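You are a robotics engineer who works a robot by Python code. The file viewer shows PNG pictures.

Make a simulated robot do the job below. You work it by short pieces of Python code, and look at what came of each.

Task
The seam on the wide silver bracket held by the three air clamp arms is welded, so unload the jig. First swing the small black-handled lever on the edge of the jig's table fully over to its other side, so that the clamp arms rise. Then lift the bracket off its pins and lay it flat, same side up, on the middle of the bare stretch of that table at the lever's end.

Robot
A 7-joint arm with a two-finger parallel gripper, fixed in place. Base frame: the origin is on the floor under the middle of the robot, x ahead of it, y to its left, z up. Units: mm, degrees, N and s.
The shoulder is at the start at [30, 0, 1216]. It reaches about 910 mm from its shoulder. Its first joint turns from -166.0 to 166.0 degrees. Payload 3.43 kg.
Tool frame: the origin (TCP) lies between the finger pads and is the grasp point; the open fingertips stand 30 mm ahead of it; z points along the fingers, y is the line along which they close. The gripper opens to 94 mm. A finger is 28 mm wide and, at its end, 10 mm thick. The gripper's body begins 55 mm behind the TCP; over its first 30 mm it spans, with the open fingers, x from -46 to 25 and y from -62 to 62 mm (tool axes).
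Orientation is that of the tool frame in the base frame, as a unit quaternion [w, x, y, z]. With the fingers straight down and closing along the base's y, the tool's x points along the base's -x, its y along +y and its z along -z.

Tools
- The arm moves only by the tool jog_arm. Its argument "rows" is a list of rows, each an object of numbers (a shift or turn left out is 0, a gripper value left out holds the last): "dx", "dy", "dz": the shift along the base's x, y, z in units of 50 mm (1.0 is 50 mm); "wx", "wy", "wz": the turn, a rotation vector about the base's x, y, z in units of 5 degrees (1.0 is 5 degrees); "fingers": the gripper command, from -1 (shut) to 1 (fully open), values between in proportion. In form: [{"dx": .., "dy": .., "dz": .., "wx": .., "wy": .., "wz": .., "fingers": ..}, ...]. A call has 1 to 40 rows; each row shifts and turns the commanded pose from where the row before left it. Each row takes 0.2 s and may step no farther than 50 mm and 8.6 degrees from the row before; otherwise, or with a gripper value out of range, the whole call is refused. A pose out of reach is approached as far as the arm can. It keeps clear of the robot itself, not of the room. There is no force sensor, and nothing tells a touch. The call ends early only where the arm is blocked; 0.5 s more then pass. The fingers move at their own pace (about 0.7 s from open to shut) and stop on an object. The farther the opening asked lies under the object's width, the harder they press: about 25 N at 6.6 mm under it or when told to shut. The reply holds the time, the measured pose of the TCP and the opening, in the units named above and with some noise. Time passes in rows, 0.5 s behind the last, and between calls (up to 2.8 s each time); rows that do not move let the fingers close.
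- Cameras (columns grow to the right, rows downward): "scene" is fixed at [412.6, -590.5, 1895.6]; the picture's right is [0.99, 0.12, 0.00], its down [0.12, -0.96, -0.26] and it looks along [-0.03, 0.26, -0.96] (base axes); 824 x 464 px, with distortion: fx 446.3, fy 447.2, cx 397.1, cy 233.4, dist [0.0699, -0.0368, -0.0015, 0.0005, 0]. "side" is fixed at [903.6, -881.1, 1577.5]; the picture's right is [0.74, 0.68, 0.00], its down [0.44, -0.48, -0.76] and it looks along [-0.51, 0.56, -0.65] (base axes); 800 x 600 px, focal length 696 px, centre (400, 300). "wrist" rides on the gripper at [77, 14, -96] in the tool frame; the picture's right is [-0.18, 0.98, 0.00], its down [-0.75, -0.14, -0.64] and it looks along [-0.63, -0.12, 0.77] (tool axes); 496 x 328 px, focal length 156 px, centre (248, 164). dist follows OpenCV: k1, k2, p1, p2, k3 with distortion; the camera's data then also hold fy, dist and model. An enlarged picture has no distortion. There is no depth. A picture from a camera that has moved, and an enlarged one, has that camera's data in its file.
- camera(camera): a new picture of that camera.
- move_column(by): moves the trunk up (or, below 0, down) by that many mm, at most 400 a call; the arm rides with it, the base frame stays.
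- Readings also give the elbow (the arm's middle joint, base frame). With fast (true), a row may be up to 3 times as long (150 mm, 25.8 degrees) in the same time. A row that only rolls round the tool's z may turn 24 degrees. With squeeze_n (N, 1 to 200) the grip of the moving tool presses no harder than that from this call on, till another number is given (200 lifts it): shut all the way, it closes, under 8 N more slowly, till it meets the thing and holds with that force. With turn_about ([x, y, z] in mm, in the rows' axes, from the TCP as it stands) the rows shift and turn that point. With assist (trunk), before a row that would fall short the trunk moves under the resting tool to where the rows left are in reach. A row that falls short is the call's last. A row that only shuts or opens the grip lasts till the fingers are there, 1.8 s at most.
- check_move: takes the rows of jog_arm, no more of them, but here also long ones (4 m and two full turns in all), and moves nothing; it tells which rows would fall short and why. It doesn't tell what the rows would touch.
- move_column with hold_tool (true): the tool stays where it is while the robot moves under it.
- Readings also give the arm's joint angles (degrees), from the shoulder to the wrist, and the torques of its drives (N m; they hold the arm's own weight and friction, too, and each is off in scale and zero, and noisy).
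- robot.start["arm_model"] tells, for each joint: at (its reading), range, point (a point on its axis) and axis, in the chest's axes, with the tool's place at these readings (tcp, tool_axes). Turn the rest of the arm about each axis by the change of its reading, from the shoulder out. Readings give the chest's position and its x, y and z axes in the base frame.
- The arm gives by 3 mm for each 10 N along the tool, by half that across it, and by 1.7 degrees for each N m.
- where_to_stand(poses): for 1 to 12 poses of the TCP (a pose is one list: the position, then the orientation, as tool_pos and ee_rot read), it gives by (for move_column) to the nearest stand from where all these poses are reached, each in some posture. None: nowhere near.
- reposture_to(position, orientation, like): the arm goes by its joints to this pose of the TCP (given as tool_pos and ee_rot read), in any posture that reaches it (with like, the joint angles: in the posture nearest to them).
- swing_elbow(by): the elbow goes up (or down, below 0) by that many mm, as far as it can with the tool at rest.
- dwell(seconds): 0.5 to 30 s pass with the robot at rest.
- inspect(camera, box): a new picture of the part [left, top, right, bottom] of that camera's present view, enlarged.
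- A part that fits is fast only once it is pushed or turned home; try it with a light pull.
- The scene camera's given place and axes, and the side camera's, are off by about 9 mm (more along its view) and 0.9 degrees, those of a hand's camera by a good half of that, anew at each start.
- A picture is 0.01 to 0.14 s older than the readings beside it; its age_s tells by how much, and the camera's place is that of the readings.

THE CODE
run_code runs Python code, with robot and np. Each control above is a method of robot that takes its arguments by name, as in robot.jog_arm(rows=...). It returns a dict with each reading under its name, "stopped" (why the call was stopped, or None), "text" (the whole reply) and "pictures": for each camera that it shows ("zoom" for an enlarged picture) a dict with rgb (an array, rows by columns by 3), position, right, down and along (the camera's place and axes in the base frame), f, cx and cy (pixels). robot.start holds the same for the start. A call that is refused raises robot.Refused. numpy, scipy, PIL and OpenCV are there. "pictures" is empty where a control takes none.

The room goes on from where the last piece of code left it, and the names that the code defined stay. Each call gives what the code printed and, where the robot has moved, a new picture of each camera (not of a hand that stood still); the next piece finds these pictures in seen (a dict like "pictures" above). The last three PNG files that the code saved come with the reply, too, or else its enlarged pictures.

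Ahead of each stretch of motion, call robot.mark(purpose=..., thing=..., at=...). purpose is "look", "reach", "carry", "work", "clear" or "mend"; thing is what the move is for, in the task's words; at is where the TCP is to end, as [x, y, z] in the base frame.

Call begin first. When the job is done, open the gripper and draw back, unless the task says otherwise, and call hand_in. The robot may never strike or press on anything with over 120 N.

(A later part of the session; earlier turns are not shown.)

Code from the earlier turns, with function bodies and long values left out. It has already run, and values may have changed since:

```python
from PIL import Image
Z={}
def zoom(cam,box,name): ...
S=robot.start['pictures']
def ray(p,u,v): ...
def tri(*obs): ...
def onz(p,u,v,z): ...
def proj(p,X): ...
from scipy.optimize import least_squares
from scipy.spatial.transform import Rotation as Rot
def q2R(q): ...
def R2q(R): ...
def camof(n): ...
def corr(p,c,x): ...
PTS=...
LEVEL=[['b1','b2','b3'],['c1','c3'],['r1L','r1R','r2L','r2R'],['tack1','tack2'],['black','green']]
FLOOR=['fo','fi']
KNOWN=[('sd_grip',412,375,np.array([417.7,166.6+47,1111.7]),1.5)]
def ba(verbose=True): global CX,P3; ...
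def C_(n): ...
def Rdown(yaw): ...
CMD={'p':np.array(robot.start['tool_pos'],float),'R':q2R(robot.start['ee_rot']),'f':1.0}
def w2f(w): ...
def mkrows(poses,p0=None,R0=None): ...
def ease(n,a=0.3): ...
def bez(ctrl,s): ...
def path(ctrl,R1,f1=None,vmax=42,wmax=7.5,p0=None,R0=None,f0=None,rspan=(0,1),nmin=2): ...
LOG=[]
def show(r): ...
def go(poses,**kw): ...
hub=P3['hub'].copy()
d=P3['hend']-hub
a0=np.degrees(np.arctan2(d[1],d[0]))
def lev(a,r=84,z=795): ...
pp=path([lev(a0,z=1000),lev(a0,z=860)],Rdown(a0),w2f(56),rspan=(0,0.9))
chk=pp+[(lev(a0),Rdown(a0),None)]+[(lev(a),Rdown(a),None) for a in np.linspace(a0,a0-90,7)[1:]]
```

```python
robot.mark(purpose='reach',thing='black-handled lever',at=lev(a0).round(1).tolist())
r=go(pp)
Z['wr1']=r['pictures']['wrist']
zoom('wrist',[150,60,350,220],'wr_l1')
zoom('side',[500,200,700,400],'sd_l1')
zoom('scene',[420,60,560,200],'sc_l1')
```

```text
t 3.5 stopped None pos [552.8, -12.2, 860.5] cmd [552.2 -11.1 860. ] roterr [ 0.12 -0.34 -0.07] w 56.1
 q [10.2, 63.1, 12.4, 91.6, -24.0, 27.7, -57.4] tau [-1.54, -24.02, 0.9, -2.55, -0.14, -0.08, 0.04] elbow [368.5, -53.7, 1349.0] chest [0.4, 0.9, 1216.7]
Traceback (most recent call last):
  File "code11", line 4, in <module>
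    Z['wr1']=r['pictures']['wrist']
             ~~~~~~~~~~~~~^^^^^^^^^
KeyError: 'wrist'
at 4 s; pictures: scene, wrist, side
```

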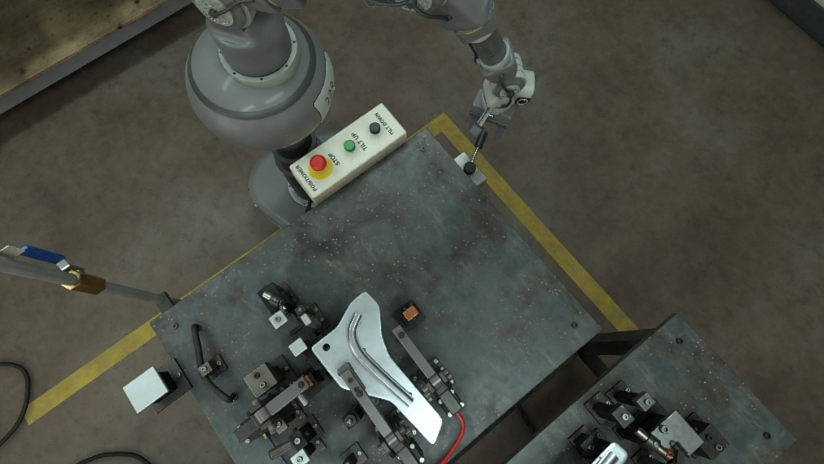

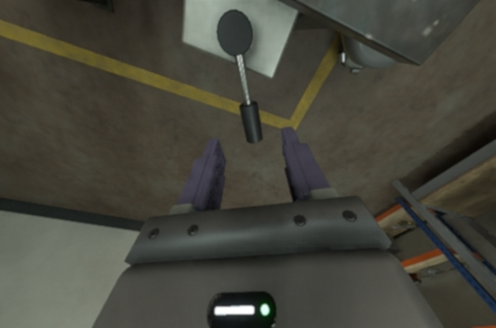

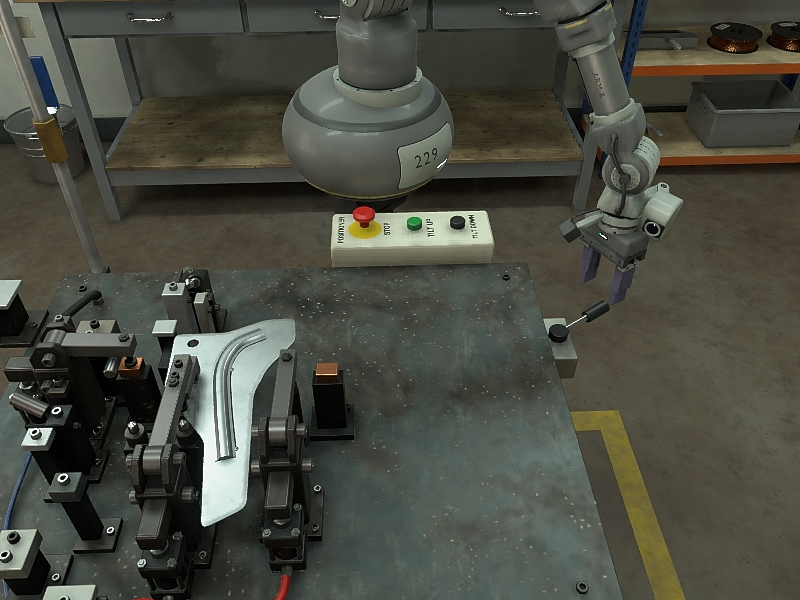

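```python
Z['wr1']=seen['wrist']
zoom('wrist',[140,0,360,170],'wr_l1')
zoom('side',[530,220,690,380],'sd_l1')
zoom('scene',[430,70,550,190],'sc_l1')
```

```text
wr_l1 (328, 496, 3) {'position': array([517.4, -82.3, 958.6]), 'right': array([-0.896 ,  0.444 , -0.0012]), 'down': array([0.3388, 0.6857, 0.6442]), 'along': array([ 0.2869,  0.5769, -0.7648]), 'f': 301.8, 'cx': 244.1, 'cy': 316.4, 'age_s': 0.039}
sd_l1 (600, 800, 3) {'position': array([ 903.6, -881.1, 1577.5]), 'right': array([0.7357, 0.6773, 0.    ]), 'down': array([ 0.4424, -0.4806, -0.7571]), 'along': array([-0.5128,  0.5571, -0.6533]), 'f': 2609.0, 'cx': -387.5, 'cy': 300.0, 'age_s': 0.046}
sc_l1 (460, 824, 3) {'position': array([ 412.6, -590.5, 1895.6]), 'right': array([0.9924, 0.1229, 0.    ]), 'down': array([ 0.1186, -0.9574, -0.2632]), 'along': array([-0.0324,  0.2612, -0.9647]), 'f': 1732.5, 'cx': 54.7, 'cy': 626.3, 'age_s': 0.025}
at 4 s; pictures: wr_l1.png, sd_l1.png, sc_l1.png
```

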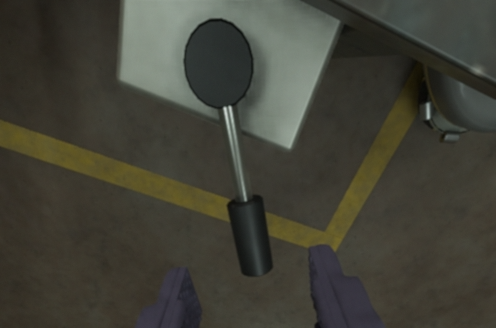

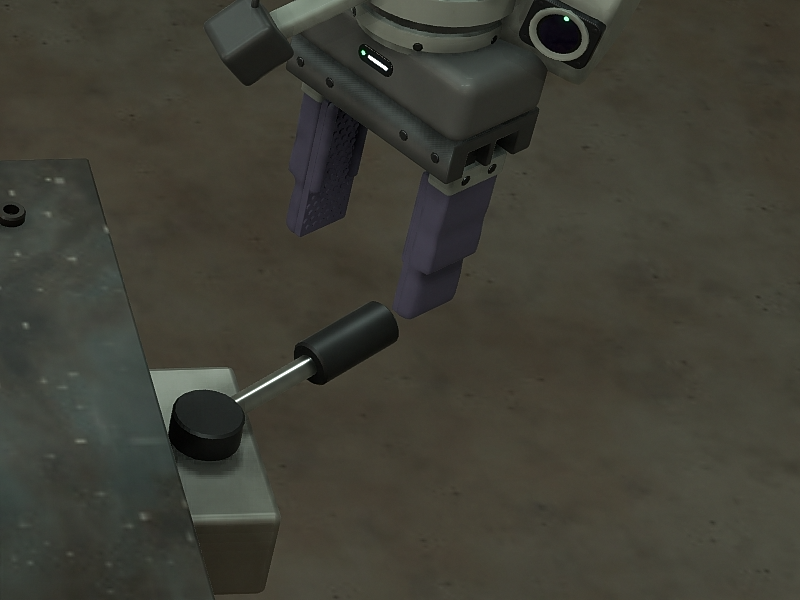

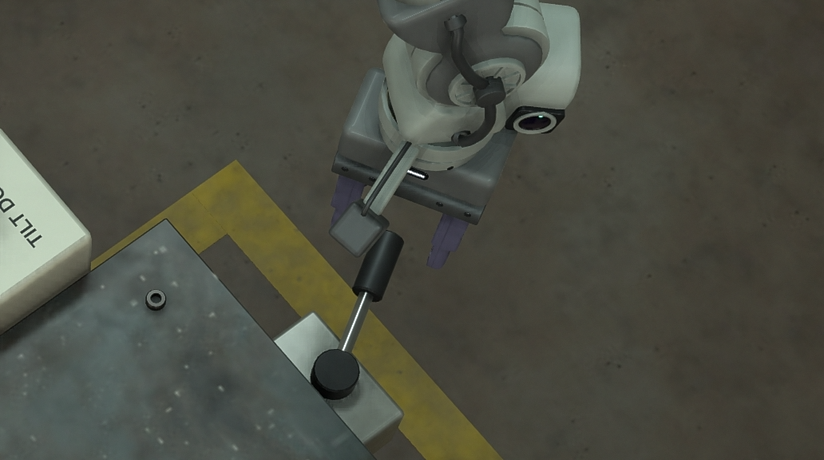

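```python
def tool(r,v): return np.array(r['tool_pos'])+q2R(r['ee_rot'])@np.array(v,float)
r1=LOG[-1]
for v in ([14,28,30],[-14,28,30],[14,-28,30],[-14,-28,30],[14,38,30],[14,-38,30]):
    print(v,proj(C_('sd_l1'),tool(r1,v)).round(0),proj(C_('sc_l1'),tool(r1,v)).round(0),proj(C_('wr_l1'),tool(r1,v)).round(0))
for k in ('hub','hend','hbase','fo','fi'): print(k,proj(C_('wr_l1'),P3[k]).round(1))
PTS['hub'].append(('wr_l1',218,63))
PTS['hend'].append(('wr_l1',257,268))
PTS['hbase'].append(('wr_l1',246,203))
PTS['vb1']=[('wr_l1',118,79),('sd_lever',388,388),('sc_lever',475,347)]
PTS['vb2']=[('wr_l1',291,150),('sd_lever',326,191),('sc_lever',356,212)]
KNOWN.append(('sd_l1',323,227,tool(r1,[0,28,30]),1.5))
ba()
```

```text
[14, 28, 30] [301. 242.] [345. 236.] [304. 239.]
[-14, 28, 30] [348. 221.] [360. 201.] [307. 288.]
[14, -28, 30] [391. 312.] [425. 266.] [188. 259.]
[-14, -28, 30] [438. 289.] [439. 231.] [203. 304.]
[14, 38, 30] [286. 230.] [331. 231.] [325. 236.]
[14, -38, 30] [408. 325.] [439. 272.] [168. 262.]
hub [219.   62.2]
hend [256.1 267.1]
hbase [243.3 195. ]
fo [331.9 255.5]
fi [323.9 231.6]
cost 18.423167065042506
[[-3.14 -3.38 25.92 -0.35 -0.42 -0.18]
 [-0.79  4.16 -2.61 -0.21 -0.14  0.08]
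 [-3.15 -2.15 -2.49  0.12 -0.1  -0.34]]
hub [530.1 -92.2 781.4] [1.1 1.3 1.6] [[-0.3, 1.0], [0.1, -0.1], [0.1, 1.2], [0.6, 0.1]]
hend [557.9   9.1 787.2] [1.2 1.6 2. ] [[-0.1, -0.4], [-0.9, 0.3], [0.5, 0.5], [-0.4, 0.5]]
hbase [545.8 -32.9 781.2] [1.2 1.7 2.2] [[-1.1, 0.8], [3.1, -2.1], [2.1, -1.5], [-0.9, -4.4]]
c1 [404.   -8.6 809.3] [1.1 1.3 1.5] [[0.1, 0.3], [0.0, -0.2], [0.0, -0.1]]
b1 [403.8 -70.9 814.7] [1.2 1.4 1.5] [[0.5, 0.7], [0.4, -0.2], [-0.1, -0.8]]
b2 [ 797.9 -466.1  814.8] [2.2 2.3 1.8] [[-0.6, -0.2], [0.2, 0.4]]
b3 [-112.2 -585.1  814.4] [3.5 3.3 1.7] [[0.6, 0.1], [-0.4, -0.7]]
c3 [-173.6 -585.5  809.3] [3.7 3.5 1.7] [[0.1, -0.3], [-0.3, 0.2]]
fo [475.7 514.8   0.9] [2.3 3.  1. ] [[0.2, 0.4], [0.3, -0.5], [-0.5, -0.4]]
fi [475.1 415.6   1. ] [2.2 2.9 1. ] [[0.4, -0.1], [-0.5, 0.1], [0.5, 0.3]]
black [277.9 -53.6 865.3] [1.3 1.6 1.5] [[-0.4, -0.6], [0.2, 0.3], [-0.7, 0.4]]
green [ 222.8 -108.3  865.6] [1.6 1.8 1.6] [[-0.2, -0.2], [0.1, 0.4]]
red [ 160.  -172.3  889.7] [1.9 2.1 1.8] [[-0.1, 0.1], [0.1, -0.0]]
hole [ 257.8 -588.8  929.7] [2.5 2.6 2. ] [[0.3, -0.4], [-0.3, 0.0]]
tack1 [ 335.3 -582.9  930.2] [2.3 2.5 2. ] [[-0.2, 0.1], [0.1, 0.1]]
tack2 [ 438.5 -654.7  930.1] [2.4 2.6 2. ] [[-0.1, 0.2], [0.1, -0.1]]
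r1L [ 302.8 -513.   932.8] [2.2 2.3 1.9] [[-1.4, -0.5], [0.4, 1.1]]
r1R [ 323.7 -518.2  931.8] [2.2 2.3 1.9] [[1.3, -0.6], [-0.8, -0.3]]
r2L [ 435.6 -682.1  932. ] [2.5 2.7 2. ] [[-0.7, 1.0], [0.5, -0.1]]
r2R [ 448.2 -662.6  931.7] [2.4 2.6 2. ] [[0.7, 0.3], [-0.2, -0.4]]
nutR [ 406.3 -547.2  978.5] [2.1 2.3 1.9] [[0.6, -0.7], [-0.4, 0.1]]
nutM [ 341.8 -663.   979. ] [2.5 2.7 2. ] [[0.3, -0.3], [-0.2, 0.0]]
nutL [ 229.5 -661.   977. ] [2.7 2.8 2.1] [[-0.5, 0.7], [0.7, -0.1]]
k1 [  -3.1 -664.7  867.1] [3.4 3.3 2.2] [[0.0, -0.0], [-0.0, 0.0]]
k2 [ 130.8 -658.8  936.3] [3.  3.  2.1] [[-0.8, 1.1], [1.1, -0.1]]
pina [ 327.6 -718.2  940.5] [2.7 2.9 2.2] [[0.7, -1.0], [-0.6, 0.1]]
vb1 [ 580.2 -109.9  764.2] [1.1 1.3 1.6] [[-0.0, 0.1], [-0.1, -0.1], [0.0, 0.3]]
vb2 [512.8 -40.6 762.2] [1.1 1.4 1.8] [[-0.6, -0.0], [-0.4, 0.1], [-0.2, -1.0]]
known sd_grip [-3.4 -0.6]
known sd_l1 [1.  2.9]
at 4 s; pictures: none, as the robot has not moved
```

```python
hub=P3['hub'].copy()
d=P3['hend']-hub;a0=np.degrees(np.arctan2(d[1],d[0]));print(a0)
robot.mark(purpose='reach',thing='black-handled lever',at=lev(a0,z=797).round(1).tolist())
pp=path([lev(a0,z=797)],Rdown(a0),w2f(44),vmax=22)
pp+=[(pp[-1][0],pp[-1][1],-1.0)]
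r=go(pp,squeeze_n=20)
zoom('wrist',[140,40,360,210],'wr_l2')
zoom('side',[530,220,690,380],'sd_l2')
```

```text
74.65884815565997
t 6.0 stopped None pos [551.6, -11.4, 798.3] cmd [552.3 -11.2 797. ] roterr [0.09 0.07 0.14] w 21.9
 q [9.1, 71.8, 11.0, 85.9, -25.2, 24.8, -57.3] tau [-1.25, -25.11, 0.93, -2.29, -0.08, -0.17, 0.02] elbow [383.1, -46.0, 1294.3] chest [0.2, 1.0, 1216.7]
wr_l2 (328, 496, 3) {'position': array([518.2, -82.7, 894.5]), 'right': array([-0.9007,  0.4346,  0.0024]), 'down': array([0.334 , 0.6887, 0.6436]), 'along': array([ 0.2781,  0.5804, -0.7654]), 'f': 301.8, 'cx': 244.1, 'cy': 239.2, 'age_s': 0.05}
sd_l2 (600, 800, 3) {'position': array([ 903.6, -881.1, 1577.5]), 'right': array([0.7357, 0.6773, 0.    ]), 'down': array([ 0.4424, -0.4806, -0.7571]), 'along': array([-0.5128,  0.5571, -0.6533]), 'f': 2609.0, 'cx': -387.5, 'cy': 300.0, 'age_s': 0.024}
at 6 s; pictures: scene, wrist, side, wr_l2.png, sd_l2.png
```

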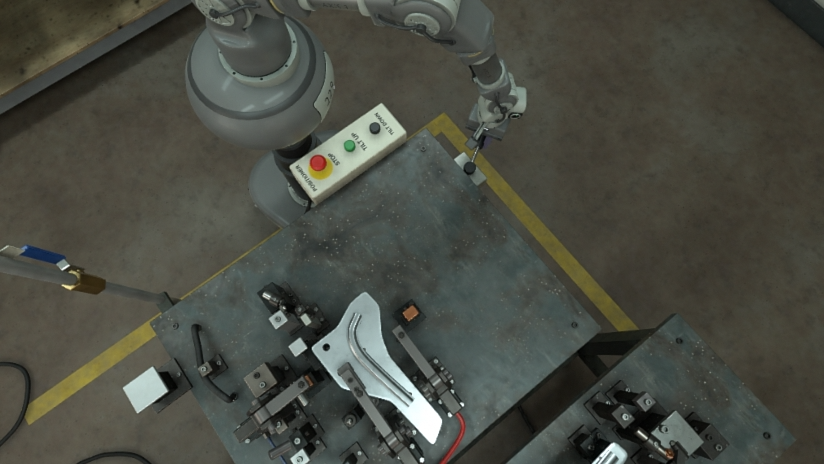

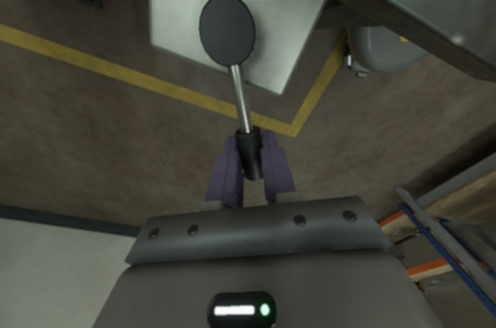

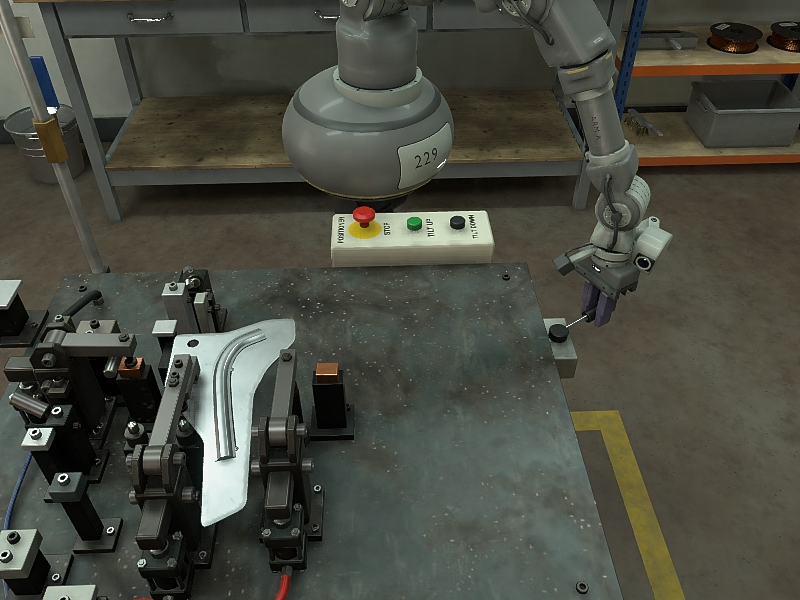

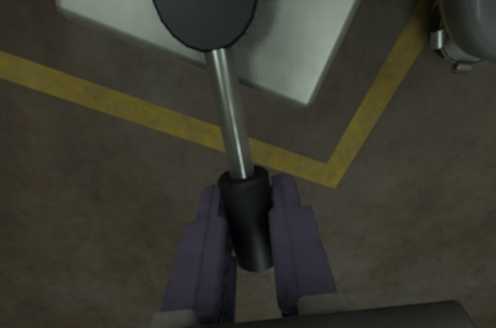

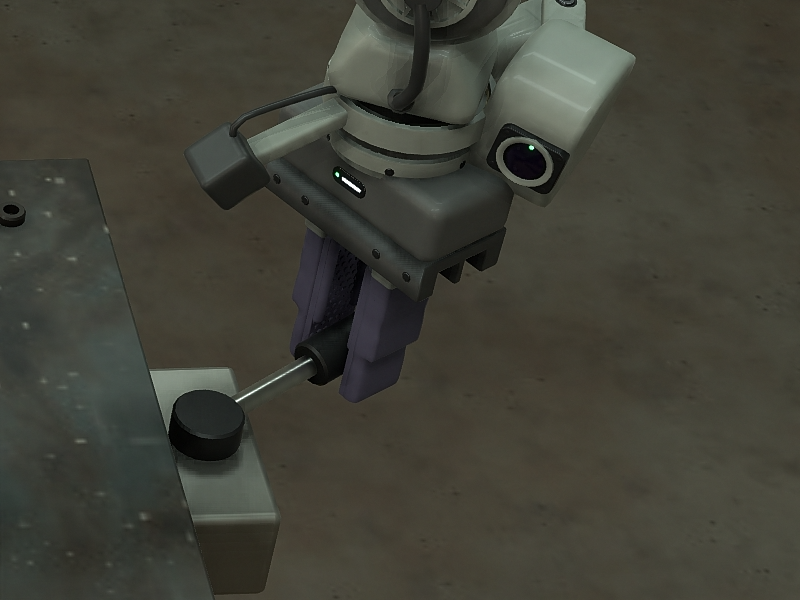

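```python
a1=17.0
robot.mark(purpose='work',thing='black-handled lever',at=lev(a1,z=797).round(1).tolist())
pp=[(lev(a0+(a1-a0)*e,z=797),Rdown(a0+(a1-a0)*e),None) for e in ease(13)]
r=go(pp)
def ang(r):
    p=np.array(r['tool_pos'])-hub;R=q2R(r['ee_rot'])
    print('pos angle',np.degrees(np.arctan2(p[1],p[0])).round(2),'r',np.hypot(*p[:2]).round(1),'yaw',np.degrees(np.arctan2(-R[1,0],-R[0,0])).round(2))
ang(r)
zoom('wrist',[140,40,360,210],'wr_l3')
zoom('side',[530,240,690,400],'sd_l3')
```

```text
t 9.0 stopped None pos [610.6, -67.9, 797.8] cmd [610.4 -67.7 797. ] roterr [ 0.11  0.02 -0.2 ] w 21.9
 q [8.2, 77.2, 2.6, 68.5, -4.3, 34.4, -20.8] tau [0.38, -26.58, -1.75, -3.68, -0.4, 0.26, -0.15] elbow [386.3, -49.0, 1260.7] chest [0.6, 1.2, 1216.7]
pos angle 16.81 r 84.1 yaw 16.8
wr_l3 (328, 496, 3) {'position': array([532.7, -75.8, 894.7]), 'right': array([-0.1057,  0.9944,  0.0016]), 'down': array([0.7617, 0.0799, 0.6431]), 'along': array([ 0.6393,  0.0692, -0.7659]), 'f': 301.8, 'cx': 244.1, 'cy': 239.2, 'age_s': 0.052}
sd_l3 (600, 800, 3) {'position': array([ 903.6, -881.1, 1577.5]), 'right': array([0.7357, 0.6773, 0.    ]), 'down': array([ 0.4424, -0.4806, -0.7571]), 'along': array([-0.5128,  0.5571, -0.6533]), 'f': 2609.0, 'cx': -387.5, 'cy': 225.0, 'age_s': 0.026}
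at 9 s; pictures: scene, wrist, side, wr_l3.png, sd_l3.png
```

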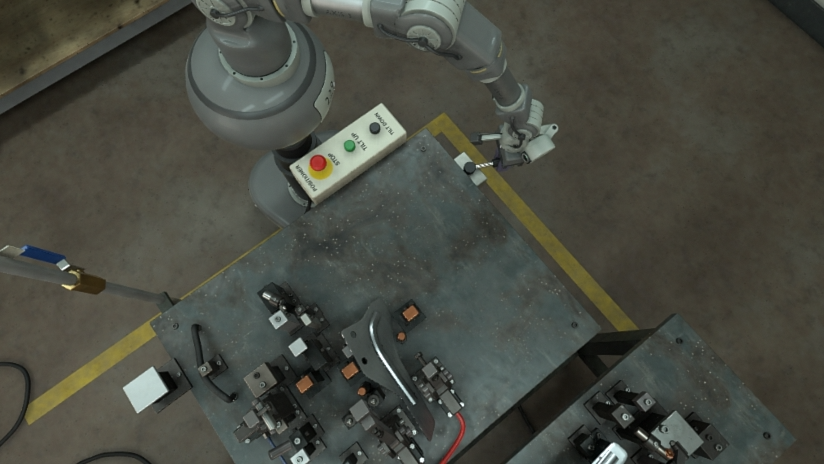

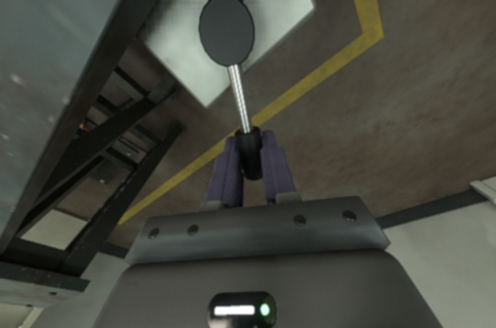

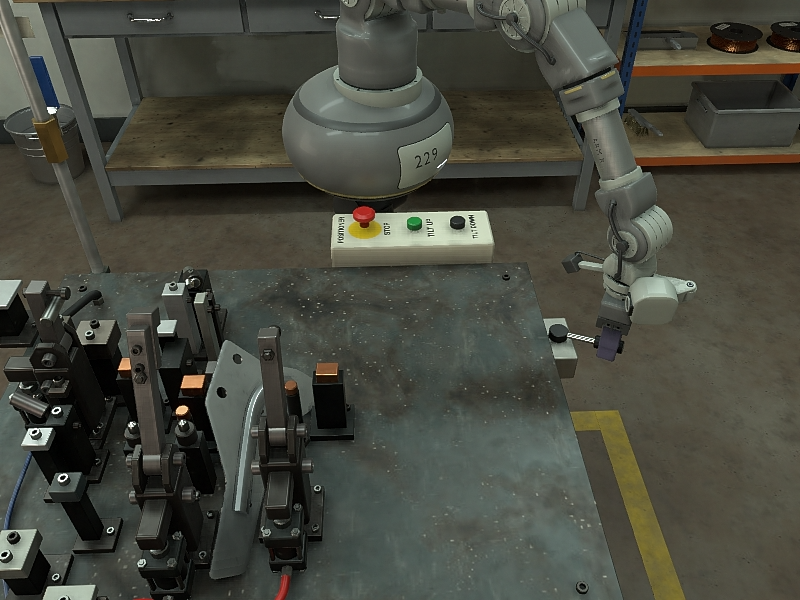

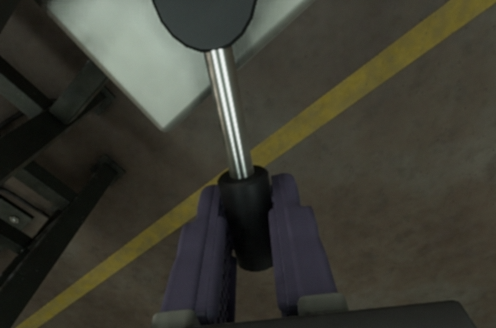

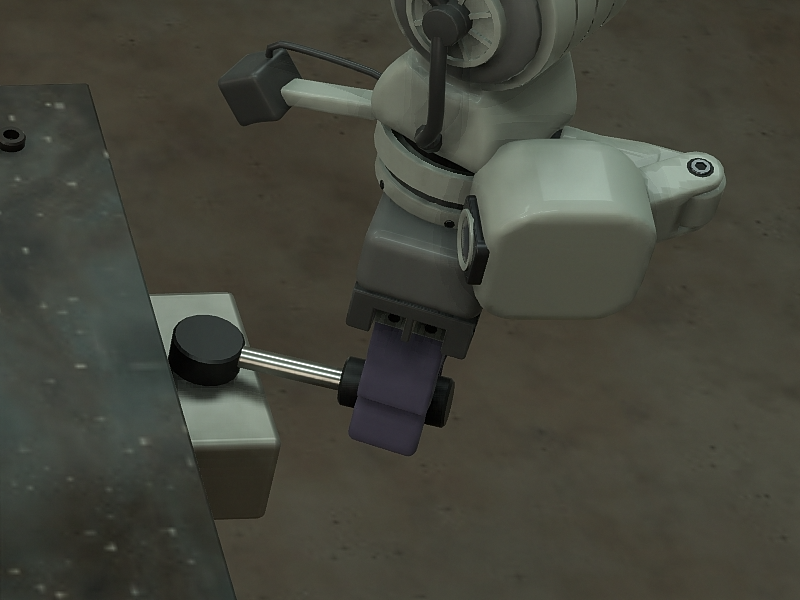

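```python
zoom('side',[110,290,390,600],'sd_f0')
zoom('scene',[290,280,480,464],'sc_f0')
zoom('side',[170,320,370,470],'sd_f1')
```

```text
sd_f0 (600, 800, 3) {'position': array([ 903.6, -881.1, 1577.5]), 'right': array([0.7357, 0.6773, 0.    ]), 'down': array([ 0.4424, -0.4806, -0.7571]), 'along': array([-0.5128,  0.5571, -0.6533]), 'f': 1346.6, 'cx': 690.3, 'cy': 19.4, 'age_s': 0.026}
sc_f0 (460, 824, 3) {'position': array([ 412.6, -590.5, 1895.6]), 'right': array([0.9924, 0.1229, 0.    ]), 'down': array([ 0.1186, -0.9574, -0.2632]), 'along': array([-0.0324,  0.2612, -0.9647]), 'f': 1135.6, 'cx': 442.5, 'cy': -118.0, 'age_s': 0.038}
sd_f1 (600, 800, 3) {'position': array([ 903.6, -881.1, 1577.5]), 'right': array([0.7357, 0.6773, 0.    ]), 'down': array([ 0.4424, -0.4806, -0.7571]), 'along': array([-0.5128,  0.5571, -0.6533]), 'f': 2782.9, 'cx': 920.0, 'cy': -80.0, 'age_s': 0.026}
at 9 s; pictures: sd_f0.png, sc_f0.png, sd_f1.png
```

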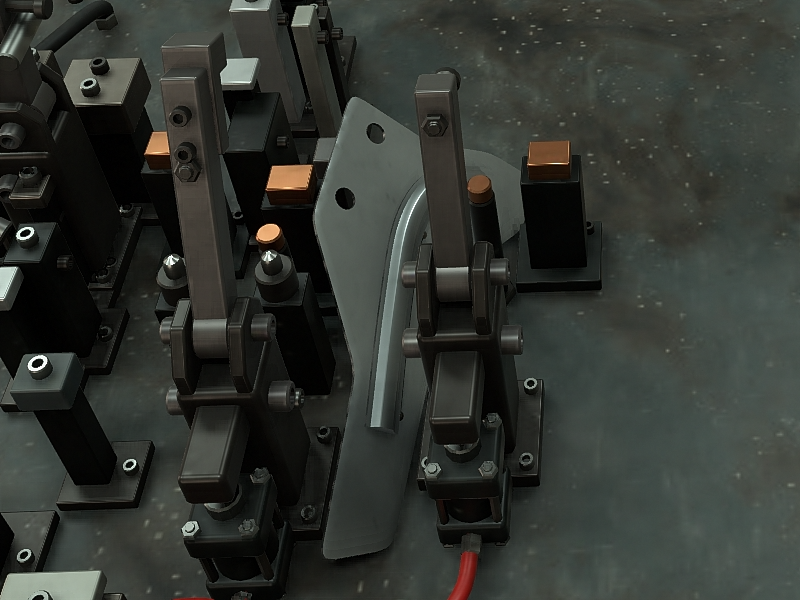

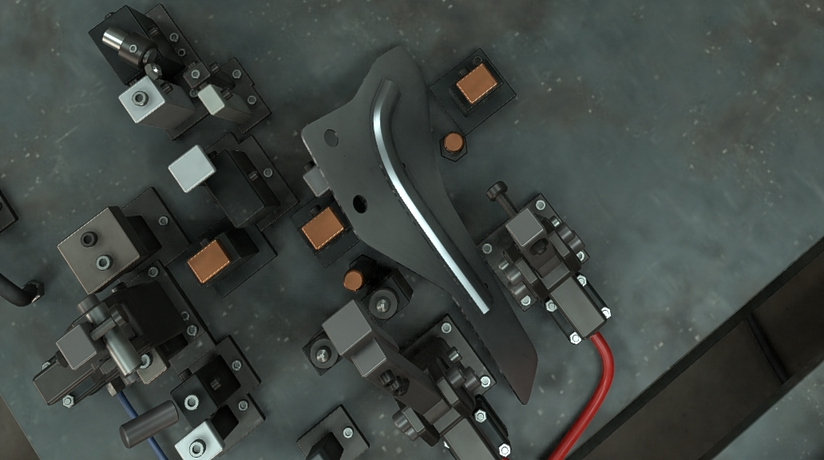

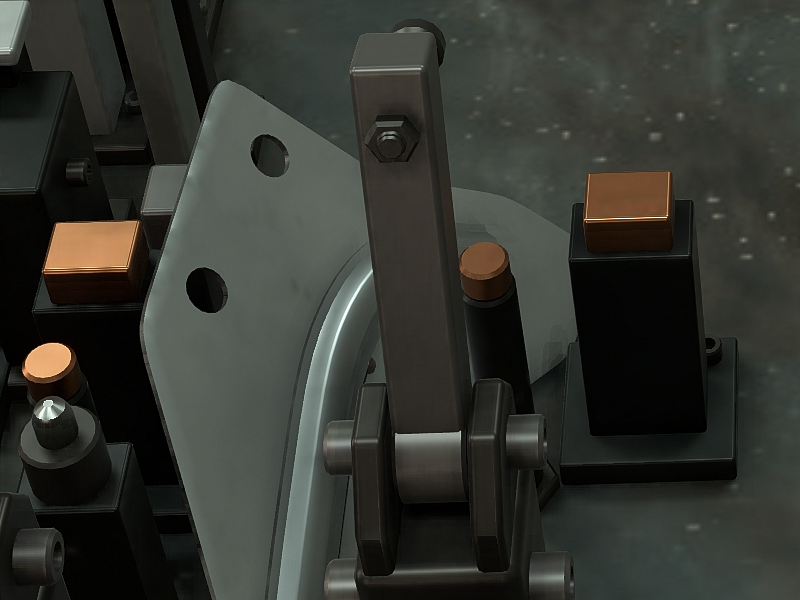

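```python
def swing(aa,ab,n):
    robot.mark(purpose='work',thing='black-handled lever',at=lev(ab,z=797).round(1).tolist())
    r=go([(lev(aa+(ab-aa)*e,z=797),Rdown(aa+(ab-aa)*e),None) for e in np.arange(1,n+1)/n]);ang(r);return r
r=swing(17,13,2)
zoom('wrist',[140,40,360,210],'wr_l4')
```

```text
t 9.8 stopped None pos [611.0, -71.1, 798.2] cmd [612.  -73.3 797. ] roterr [0.33 0.15 1.36] w 22.0
 q [8.4, 77.5, 2.3, 67.8, -3.5, 35.0, -19.3] tau [3.03, -27.72, -3.45, -5.69, -0.19, -0.59, 0.72] elbow [391.3, -50.4, 1257.7] chest [0.1, 1.6, 1216.7]
pos angle 14.63 r 83.6 yaw 14.36
wr_l4 (328, 496, 3) {'position': array([532.2, -75.5, 894.6]), 'right': array([-0.0661,  0.9978,  0.0044]), 'down': array([0.7677, 0.048 , 0.6391]), 'along': array([ 0.6375,  0.0456, -0.7691]), 'f': 301.8, 'cx': 244.1, 'cy': 239.2, 'age_s': 0.052}
at 10 s; pictures: scene, wrist, side, wr_l4.png
```

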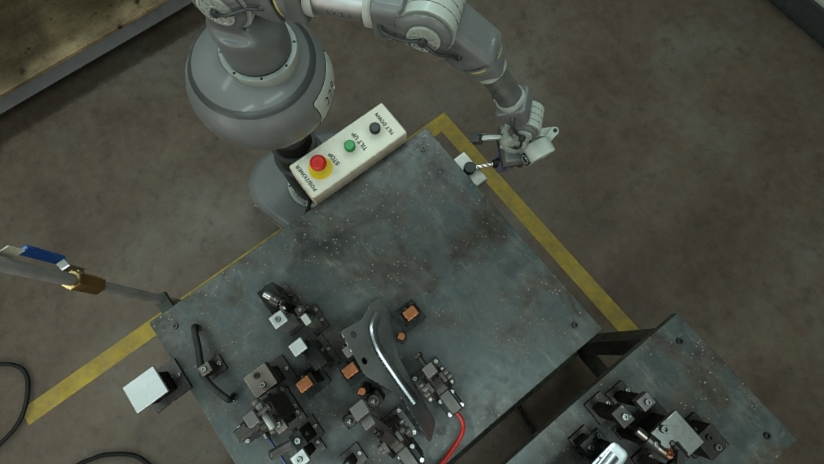

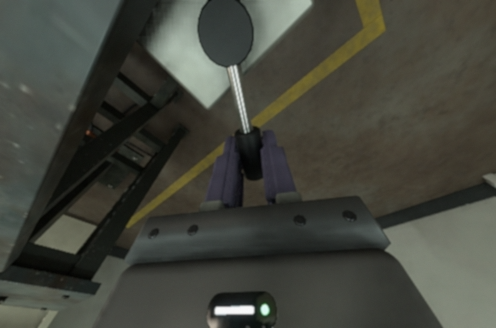

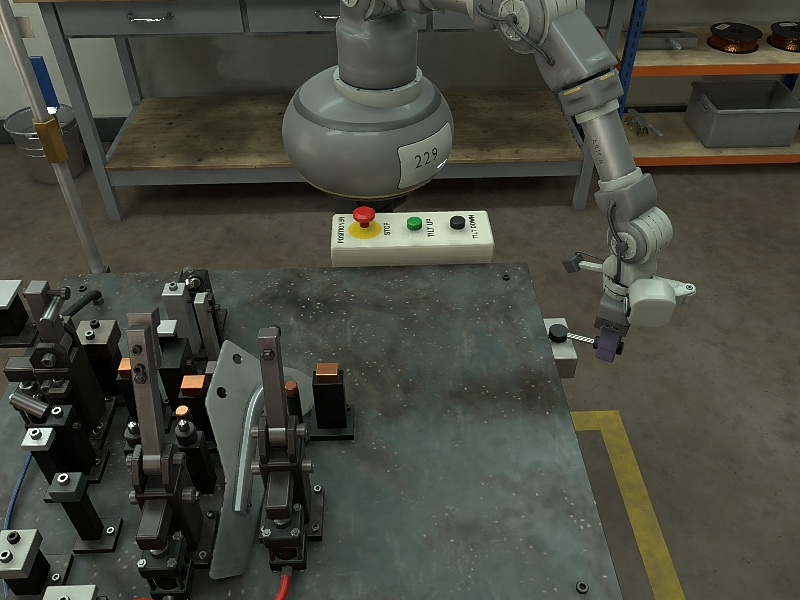

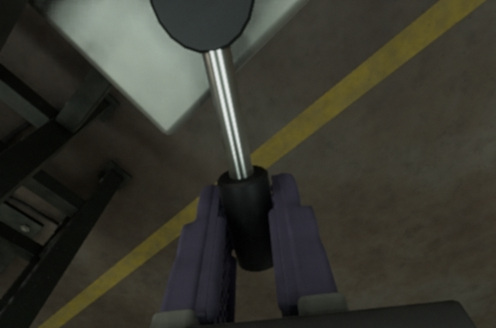

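```python
zoom('scene',[310,290,450,368],'sc_f1')
zoom('scene',[330,350,470,445],'sc_f2')
zoom('side',[170,440,370,590],'sd_f2')
```

```text
sc_f1 (460, 824, 3) {'position': array([ 412.6, -590.5, 1895.6]), 'right': array([0.9924, 0.1229, 0.    ]), 'down': array([ 0.1186, -0.9574, -0.2632]), 'along': array([-0.0324,  0.2612, -0.9647]), 'f': 2633.7, 'cx': 512.2, 'cy': -330.8, 'age_s': 0.038}
sc_f2 (460, 824, 3) {'position': array([ 412.6, -590.5, 1895.6]), 'right': array([0.9924, 0.1229, 0.    ]), 'down': array([ 0.1186, -0.9574, -0.2632]), 'along': array([-0.0324,  0.2612, -0.9647]), 'f': 2208.1, 'cx': 397.9, 'cy': -573.1, 'age_s': 0.038}
sd_f2 (600, 800, 3) {'position': array([ 903.6, -881.1, 1577.5]), 'right': array([0.7357, 0.6773, 0.    ]), 'down': array([ 0.4424, -0.4806, -0.7571]), 'along': array([-0.5128,  0.5571, -0.6533]), 'f': 2782.9, 'cx': 920.0, 'cy': -560.0, 'age_s': 0.026}
at 10 s; pictures: sc_f1.png, sc_f2.png, sd_f2.png
```

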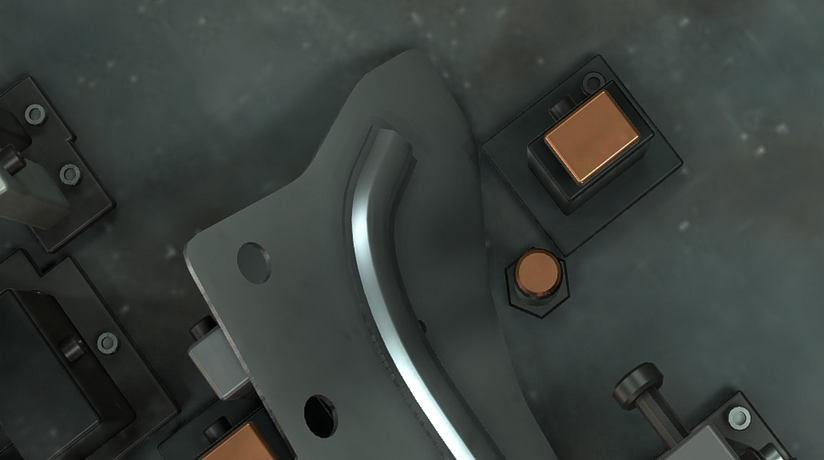

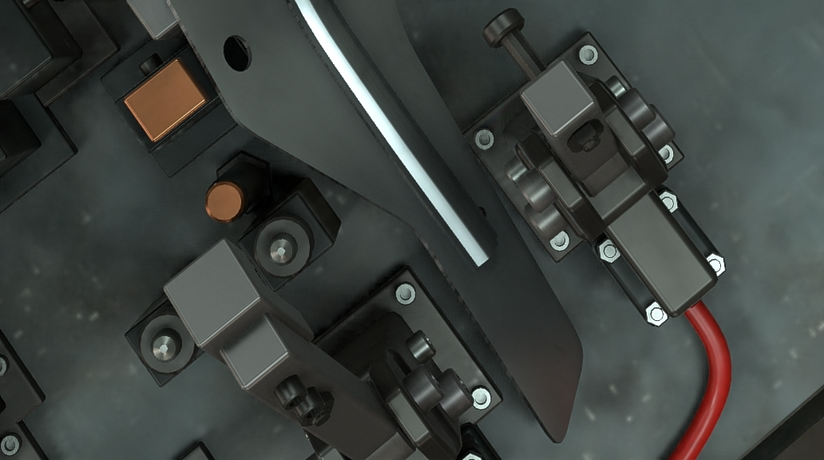

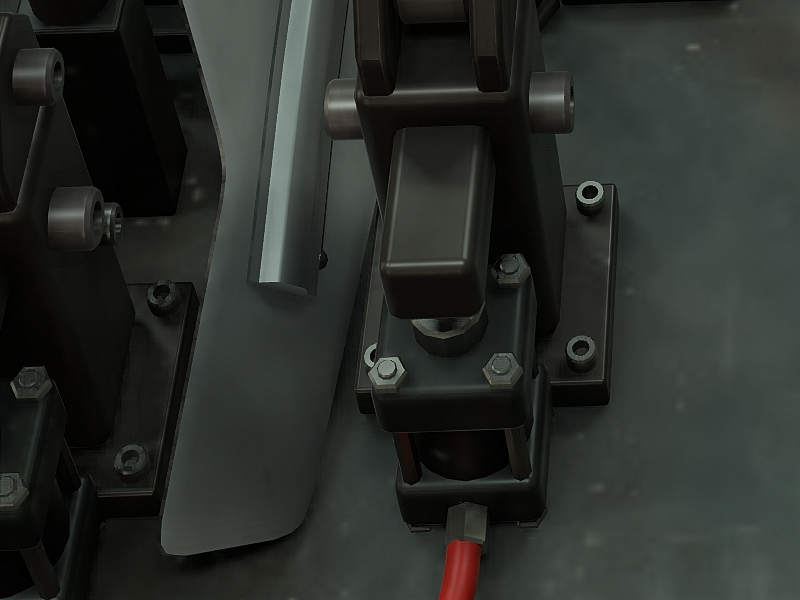

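```python
O=np.array([404.,-8.6,0]);TU=np.array([1,1,0])/2**.5;TV=np.array([1,-1,0])/2**.5
def toT(X): X=np.array(X,float);return np.array([(X-O)@TU,(X-O)@TV,X[2]])
def frT(u,v,z): return O+u*TU+v*TV+np.array([0,0,z])
def T2(*obs):
    X,e=tri(*[(C_(n),u,v) for n,u,v in obs]);return X,toT(X).round(1),e
zp=929.5
ol=[('sc_br1',u,v) for u,v in [(452,34),(462,34),(490,60),(516,90),(524,108),(527,160),(533,225),(545,268),(570,330),(620,388)]]
ol+=[('sc_br2',u,v) for u,v in [(420,80),(520,190),(590,272),(606,298),(605,318),(574,402),(566,409),(558,406),(500,345),(430,272),(376,220),(355,210),(270,187),(180,163),(145,153),(128,138),(60,55)]]
ol+=[('sc_br1',u,v) for u,v in [(218,304),(213,292),(220,281),(270,242),(320,201),(336,183),(360,138),(386,90),(410,66)]]
OUT0=np.array([onz(C_(n),u,v,zp) for n,u,v in ol])
print(np.array([toT(x)[:2] for x in OUT0]).round(0).tolist())
hole1=onz(C_('sc_br1'),279.5,287,zp)
B0={'hole':hole1,'tack1':P3['tack1'],'tack2':P3['tack2'],'r1L':P3['r1L'],'r1R':P3['r1R'],'r2L':P3['r2L'],'r2R':P3['r2R'],
    'tail':onz(C_('sc_br2'),566,408,zp),'corner':onz(C_('sc_br1'),214,291,zp),'tip':onz(C_('sc_br1'),457,34,zp)}
for k,v in B0.items(): print(k,toT(v).round(1))
print('--- now')
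N={}
N['hole']=T2(('sc_f1',254.5,263),('sd_f1',270,156))
N['hole2']=T2(('sc_f1',321.5,416),('sd_f1',207,290))
N['tack1']=T2(('sc_f1',422,327),('sd_f1',370,366))
N['tack2']=T2(('sc_f2',483,212),('sd_f2',323,261))
N['tail']=T2(('sc_f2',558,442),('sd_f2',166,553))
N['corner']=T2(('sc_f1',188,247),('sd_f1',226,82))
N['corner2']=T2(('sc_f2',238,122),('sd_f1',143,325))
N['tailR']=T2(('sc_f2',583,352),('sd_f2',302,525))
for k,v in N.items(): print(k,v)
print('--- jig')
J={}
J['cuR']=T2(('sc_f1',592,137),('sd_f1',629,196))
J['rodR']=T2(('sc_f1',538,272),('sd_f1',485,261))
J['cuM']=T2(('sc_f2',165,99),('sd_f1',92,246))
J['rodM']=T2(('sc_f2',224,201),('sd_f1',49,360))
J['pinb']=T2(('sc_f2',281,251),('sd_f1',48,402))
J['armR_top']=T2(('sc_f2',557,96),('sd_f1',393,50))
J['armR_screw']=T2(('sc_f2',503,27),('sd_f1',418,40))
J['grey_far']=T2(('sc_f1',190,352),('sd_f1',151,166))
J['armM_top']=T2(('sc_f2',212,293),('sd_f0',190,40))
J['armM_top2']=T2(('sc_f2',254,352),('sd_f0',185,74))
J['white']=T2(('sc_f0',191,168),('sd_br1',99,146))
J['white2']=T2(('sc_f0',211,98),('sd_br1',240,32))
J['white3']=T2(('sc_f0',140,98),('sd_br',297,62))
J['Rbolt']=T2(('sc_f2',588,54),('sd_f2',590,193))
J['Rbolt2']=T2(('sc_f2',667,153),('sd_f2',580,348))
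J['Rbolt3']=T2(('sc_f2',560,240),('sd_f2',376,355))
J['Mbolt']=T2(('sc_f2',405,293),('sd_f2',161,293))
J['Mbolt2']=T2(('sc_f2',481,398),('sd_f2',130,459))
for k,v in J.items(): print(k,v)
```

```text
[[-387.0, 264.0], [-383.0, 267.0], [-380.0, 284.0], [-379.0, 302.0], [-381.0, 311.0], [-394.0, 330.0], [-409.0, 354.0], [-416.0, 372.0], [-423.0, 400.0], [-421.0, 433.0], [-422.0, 439.0], [-415.0, 500.0], [-412.0, 543.0], [-413.0, 555.0], [-419.0, 561.0], [-449.0, 578.0], [-454.0, 578.0], [-455.0, 575.0], [-460.0, 543.0], [-466.0, 502.0], [-471.0, 472.0], [-476.0, 464.0], [-499.0, 434.0], [-523.0, 403.0], [-533.0, 391.0], [-535.0, 382.0], [-538.0, 336.0], [-539.0, 296.0], [-538.0, 291.0], [-533.0, 289.0], [-506.0, 289.0], [-478.0, 288.0], [-468.0, 286.0], [-448.0, 276.0], [-426.0, 266.0], [-411.0, 264.0]]
hole [-513.7  307.1  929.5]
tack1 [-454.7  357.5  930.2]
tack2 [-432.5  481.3  930.1]
r1L [-428.2  285.1  932.8]
r1R [-417.1  303.6  931.8]
r2L [-453.9  498.5  932. ]
r2R [-431.2  493.7  931.7]
tail [-453.3  578.   929.5]
corner [-537.6  290.8  929.5]
tip [-385.2  265.4  929.5]
--- now
hole (array([ 306.3, -556.7,  909.2]), array([-456.6,  318.5,  909.2]), [0.0, 0.0])
hole2 (array([ 337.6, -605.7,  907.2]), array([-469.2,  375.3,  907.2]), [0.0, 0.0])
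tack1 (array([ 366.7, -570.6,  862.7]), array([-423.8,  371. ,  862.7]), [0.1, 0.1])
tack2 (array([ 450.1, -660.8,  834.4]), array([-428.6,  493.8,  834.4]), [0.0, 0.0])
tail (array([ 493.3, -749.2,  837.7]), array([-460.5,  586.8,  837.7]), [0.4, 0.4])
corner (array([ 284.3, -554.6,  927.6]), array([-470.7,  301.4,  927.6]), [0.1, 0.1])
corner2 (array([ 342.5, -632.1,  916.7]), array([-484.4,  397.4,  916.7]), [0.5, 0.5])
tailR (array([ 502.4, -714.1,  815.5]), array([-429.3,  568.4,  815.5]), [1.0, 1.0])
--- jig
cuR (array([ 420.3, -498.5,  926.1]), array([-334.9,  357.9,  926.1]), [0.2, 0.2])
rodR (array([ 407.1, -547.3,  925.4]), array([-378.7,  383.1,  925.4]), [0.1, 0.1])
cuM (array([ 311.9, -627. ,  926. ]), array([-502.4,  372.2,  926. ]), [0.0, 0.0])
rodM (array([ 341.8, -662.9,  926.7]), array([-506.6,  418.7,  926.7]), [0.0, 0.0])
pinb (array([ 368.1, -677.3,  941.7]), array([-498.2,  447.5,  941.7]), [0.0, 0.0])
armR_top (array([ 460.4, -600.9, 1088.5]), array([-378.9,  458.7, 1088.5]), [0.1, 0.1])
armR_screw (array([ 440.7, -580.6, 1065.1]), array([-378.5,  430.4, 1065.1]), [0.4, 0.4])
grey_far (array([ 289.4, -590.1,  918.2]), array([-492.2,  330.1,  918.2]), [0.2, 0.2])
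armM_top (array([ 354.5, -676.4, 1104.1]), array([-507.2,  437.2, 1104.1]), [0.3, 0.3])
armM_top2 (array([ 371. , -691.8, 1100.6]), array([-506.4,  459.8, 1100.6]), [0.8, 0.8])
white (array([ 199.4, -594.8,  927.1]), array([-559.2,  269.8,  927.1]), [0.1, 0.1])
white2 (array([ 210. , -539.3,  949.4]), array([-512.4,  238.1,  949.4]), [0.3, 0.3])
white3 (array([ 151.6, -545.9,  941.7]), array([-558.4,  201.5,  941.7]), [0.1, 0.1])
Rbolt (array([ 489.4, -587.8,  829.8]), array([-349.2,  469.9,  829.8]), [0.1, 0.1])
Rbolt2 (array([ 528.5, -626.2,  832. ]), array([-348.7,  524.7,  832. ]), [0.7, 0.7])
Rbolt3 (array([ 485.3, -668.7,  831.3]), array([-409.3,  524.2,  831.3]), [0.5, 0.5])
Mbolt (array([ 420. , -699.3,  829.7]), array([-477.1,  499.7,  829.7]), [0.2, 0.2])
Mbolt2 (array([ 458.4, -737.6,  830.2]), array([-477. ,  553.9,  830.2]), [0.1, 0.1])
at 10 s; pictures: none, as the robot has not moved
```

```python
def kabsch(A,B,w):
    w=np.array(w,float)[:,None];a=(A*w).sum(0)/w.sum();b=(B*w).sum(0)/w.sum()
    U,_,V=np.linalg.svd(((A-a)*w).T@(B-b));D=np.diag([1,1,np.linalg.det(V.T@U.T)]);R=V.T@D@U.T
    return R,b-R@a
ks=['hole','tack1','tack2','tail','corner']
A=np.array([B0[k] for k in ks]);B=np.array([N[k][0] for k in ks])
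RB,tB=kabsch(A,B,[3,3,3,1,1])
print((A@RB.T+tB-B).round(1))
nB=RB[:,2];print('normal',nB,'T',nB@TU,nB@TV,'tilt',np.degrees(np.arccos(nB[2])))
OUT1=OUT0@RB.T+tB
print(np.array([toT(x) for x in OUT1]).round(0).tolist())
print('hole2 in flat',toT(RB.T@(N['hole2'][0]-tB)))
# centroid
P=OUT0[:,:2];Q=np.roll(P,-1,0);cr=P[:,0]*Q[:,1]-Q[:,0]*P[:,1];Ar=cr.sum()/2
cen=np.r_[((P+Q)*cr[:,None]).sum(0)/(6*Ar),zp];print('area',Ar,'cen',toT(cen),'now',toT(RB@cen+tB),RB@cen+tB)
from PIL import ImageDraw
def overlay(n,polys,name=None,gain=1.6):
    im=Image.fromarray(np.clip(np.asarray(Z[n]['rgb']).astype(float)*gain,0,255).astype(np.uint8));d=ImageDraw.Draw(im);c=C_(n)
    for Pn,col in polys:
        q=[tuple(proj(c,x)) for x in Pn];d.line(q+[q[0]],fill=col,width=1)
    im.save((name or n+'_o')+'.png')
overlay('sc_f0',[(OUT1,'red')]);overlay('sd_f0',[(OUT1,'red')])
try:
    import matplotlib;print('mpl')
except Exception as e: print(e)
```

```text
[[ 0.  -0.3 -0.1]
 [ 0.4  0.3  0. ]
 [-0.5  0.1 -0.2]
 [ 0.3 -0.1  0.7]
 [-0.  -0.3  0.1]]
normal [0.62281425 0.34861519 0.70040693] T 0.6869043376196404 0.19388801487047583 tilt 45.540338763840076
[[-360.0, 283.0, 824.0], [-358.0, 286.0, 821.0], [-359.0, 303.0, 817.0], [-361.0, 320.0, 815.0], [-364.0, 329.0, 815.0], [-376.0, 347.0, 822.0], [-391.0, 370.0, 830.0], [-399.0, 387.0, 833.0], [-409.0, 414.0, 836.0], [-413.0, 446.0, 831.0], [-414.0, 452.0, 830.0], [-420.0, 512.0, 820.0], [-426.0, 555.0, 813.0], [-428.0, 567.0, 813.0], [-433.0, 572.0, 816.0], [-458.0, 588.0, 835.0], [-461.0, 587.0, 839.0], [-461.0, 584.0, 840.0], [-459.0, 552.0, 847.0], [-456.0, 512.0, 855.0], [-455.0, 483.0, 862.0], [-457.0, 474.0, 866.0], [-468.0, 444.0, 885.0], [-480.0, 412.0, 906.0], [-484.0, 400.0, 914.0], [-484.0, 391.0, 916.0], [-479.0, 346.0, 923.0], [-473.0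, 307.0, 928.0], [-471.0, 302.0, 928.0], [-467.0, 300.0, 925.0], [-448.0, 301.0, 905.0], [-428.0, 302.0, 886.0], [-421.0, 300.0, 879.0], [-405.0, 292.0, 866.0], [-388.0, 283.0, 851.0], [-377.0, 281.0, 841.0]]
hole2 in flat [-518.30392126  364.84309488  930.64238242]
area -26914.29946071029 cen [-458.5056759  386.7220881  929.5      ] now [-431.44761685  399.37424325  861.90345359] [ 381.32070003 -596.07977123  861.90345359]
No module named 'matplotlib'
at 10 s; pictures: sc_f0_o.png, sd_f0_o.png
```

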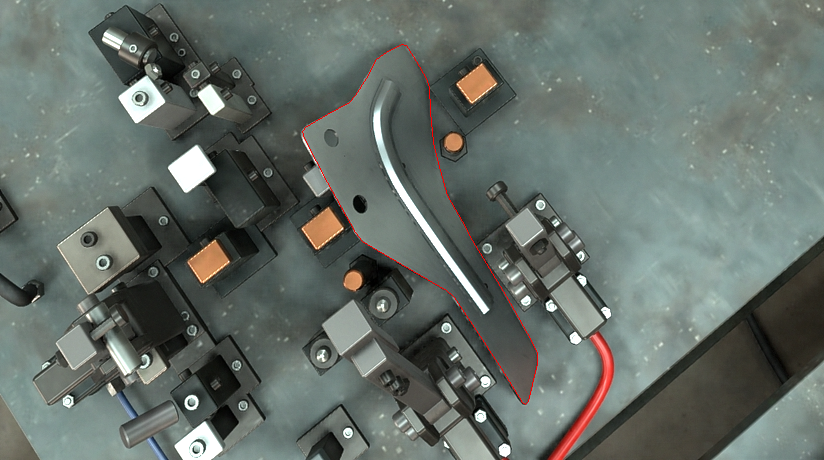

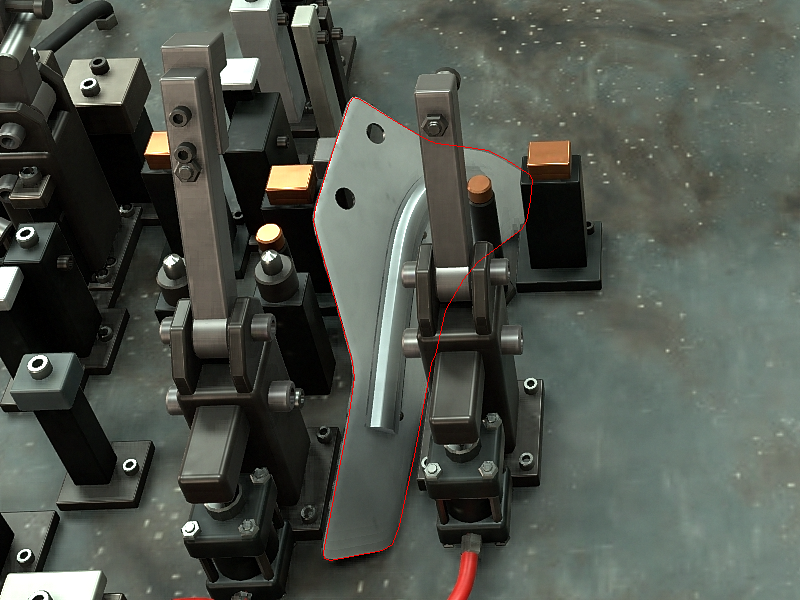

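```python
def zoomg(cam,box,name,g=0.6):
    r=robot.inspect(camera=cam,box=box);p=r['pictures']['zoom'];Z[name]=p
    a=np.asarray(p['rgb']).astype(float)/255
    Image.fromarray((255*a**g).astype(np.uint8)).save(name+'.png')
zoomg('scene',[250,275,385,351],'sc_g1')
zoomg('scene',[270,320,390,392],'sc_g2')
zoomg('side',[140,262,290,402],'sd_g1')
```

```text
at 10 s; pictures: sc_g1.png, sc_g2.png, sd_g1.png
```

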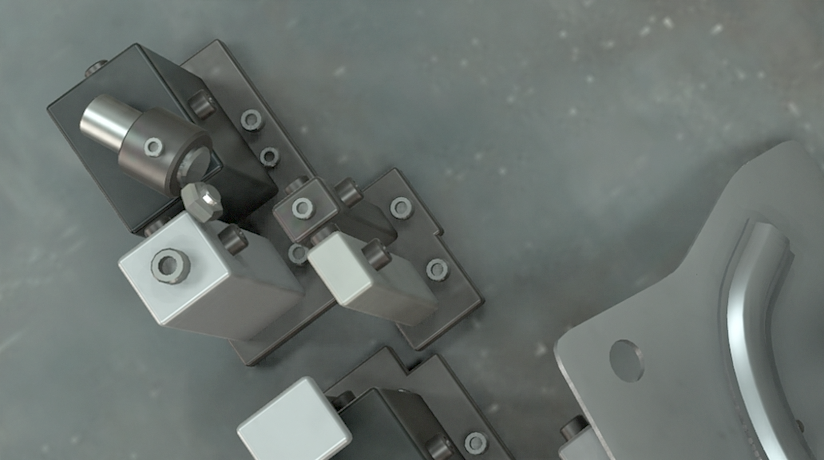

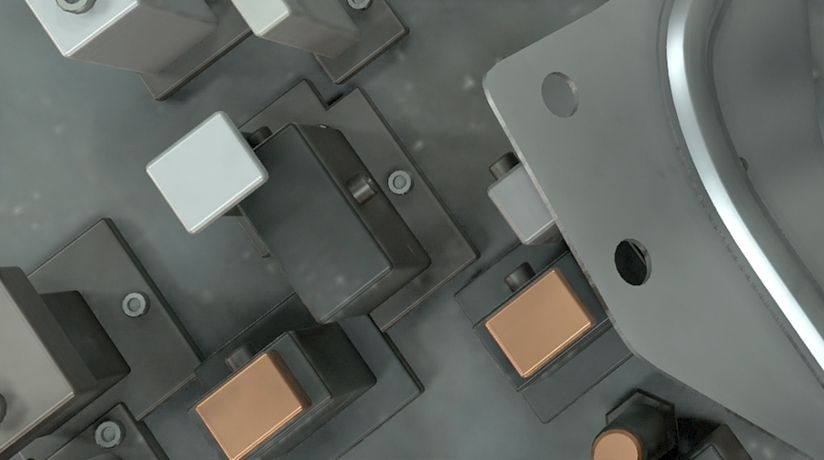

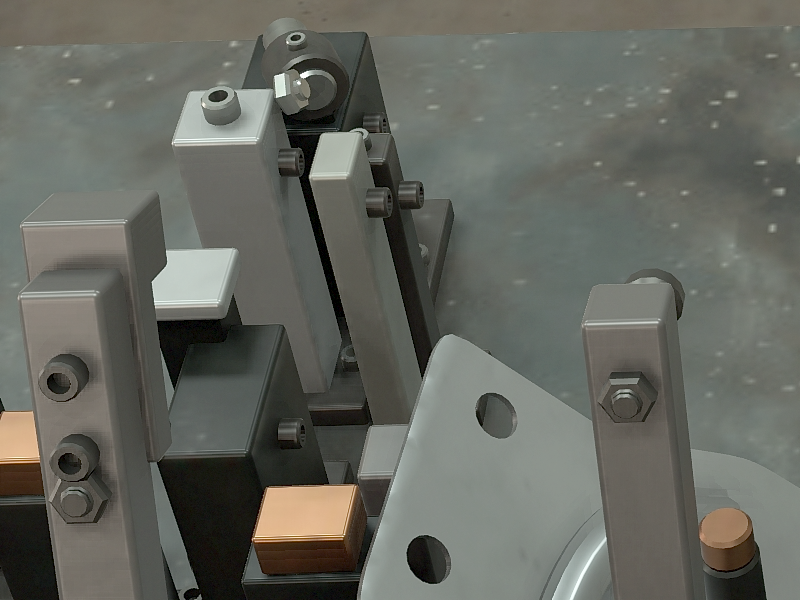

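```python
zoomg('side',[545,190,715,370],'sd_h1')
zoomg('scene',[455,85,585,185],'sc_h1')
print(LOG[-1]['tool_pos'],LOG[-1]['ee_rot'])
```

```text
[611.0, -71.1, 798.2] [-0.001, -0.125, 0.992, 0.003]
at 10 s; pictures: sd_h1.png, sc_h1.png
```

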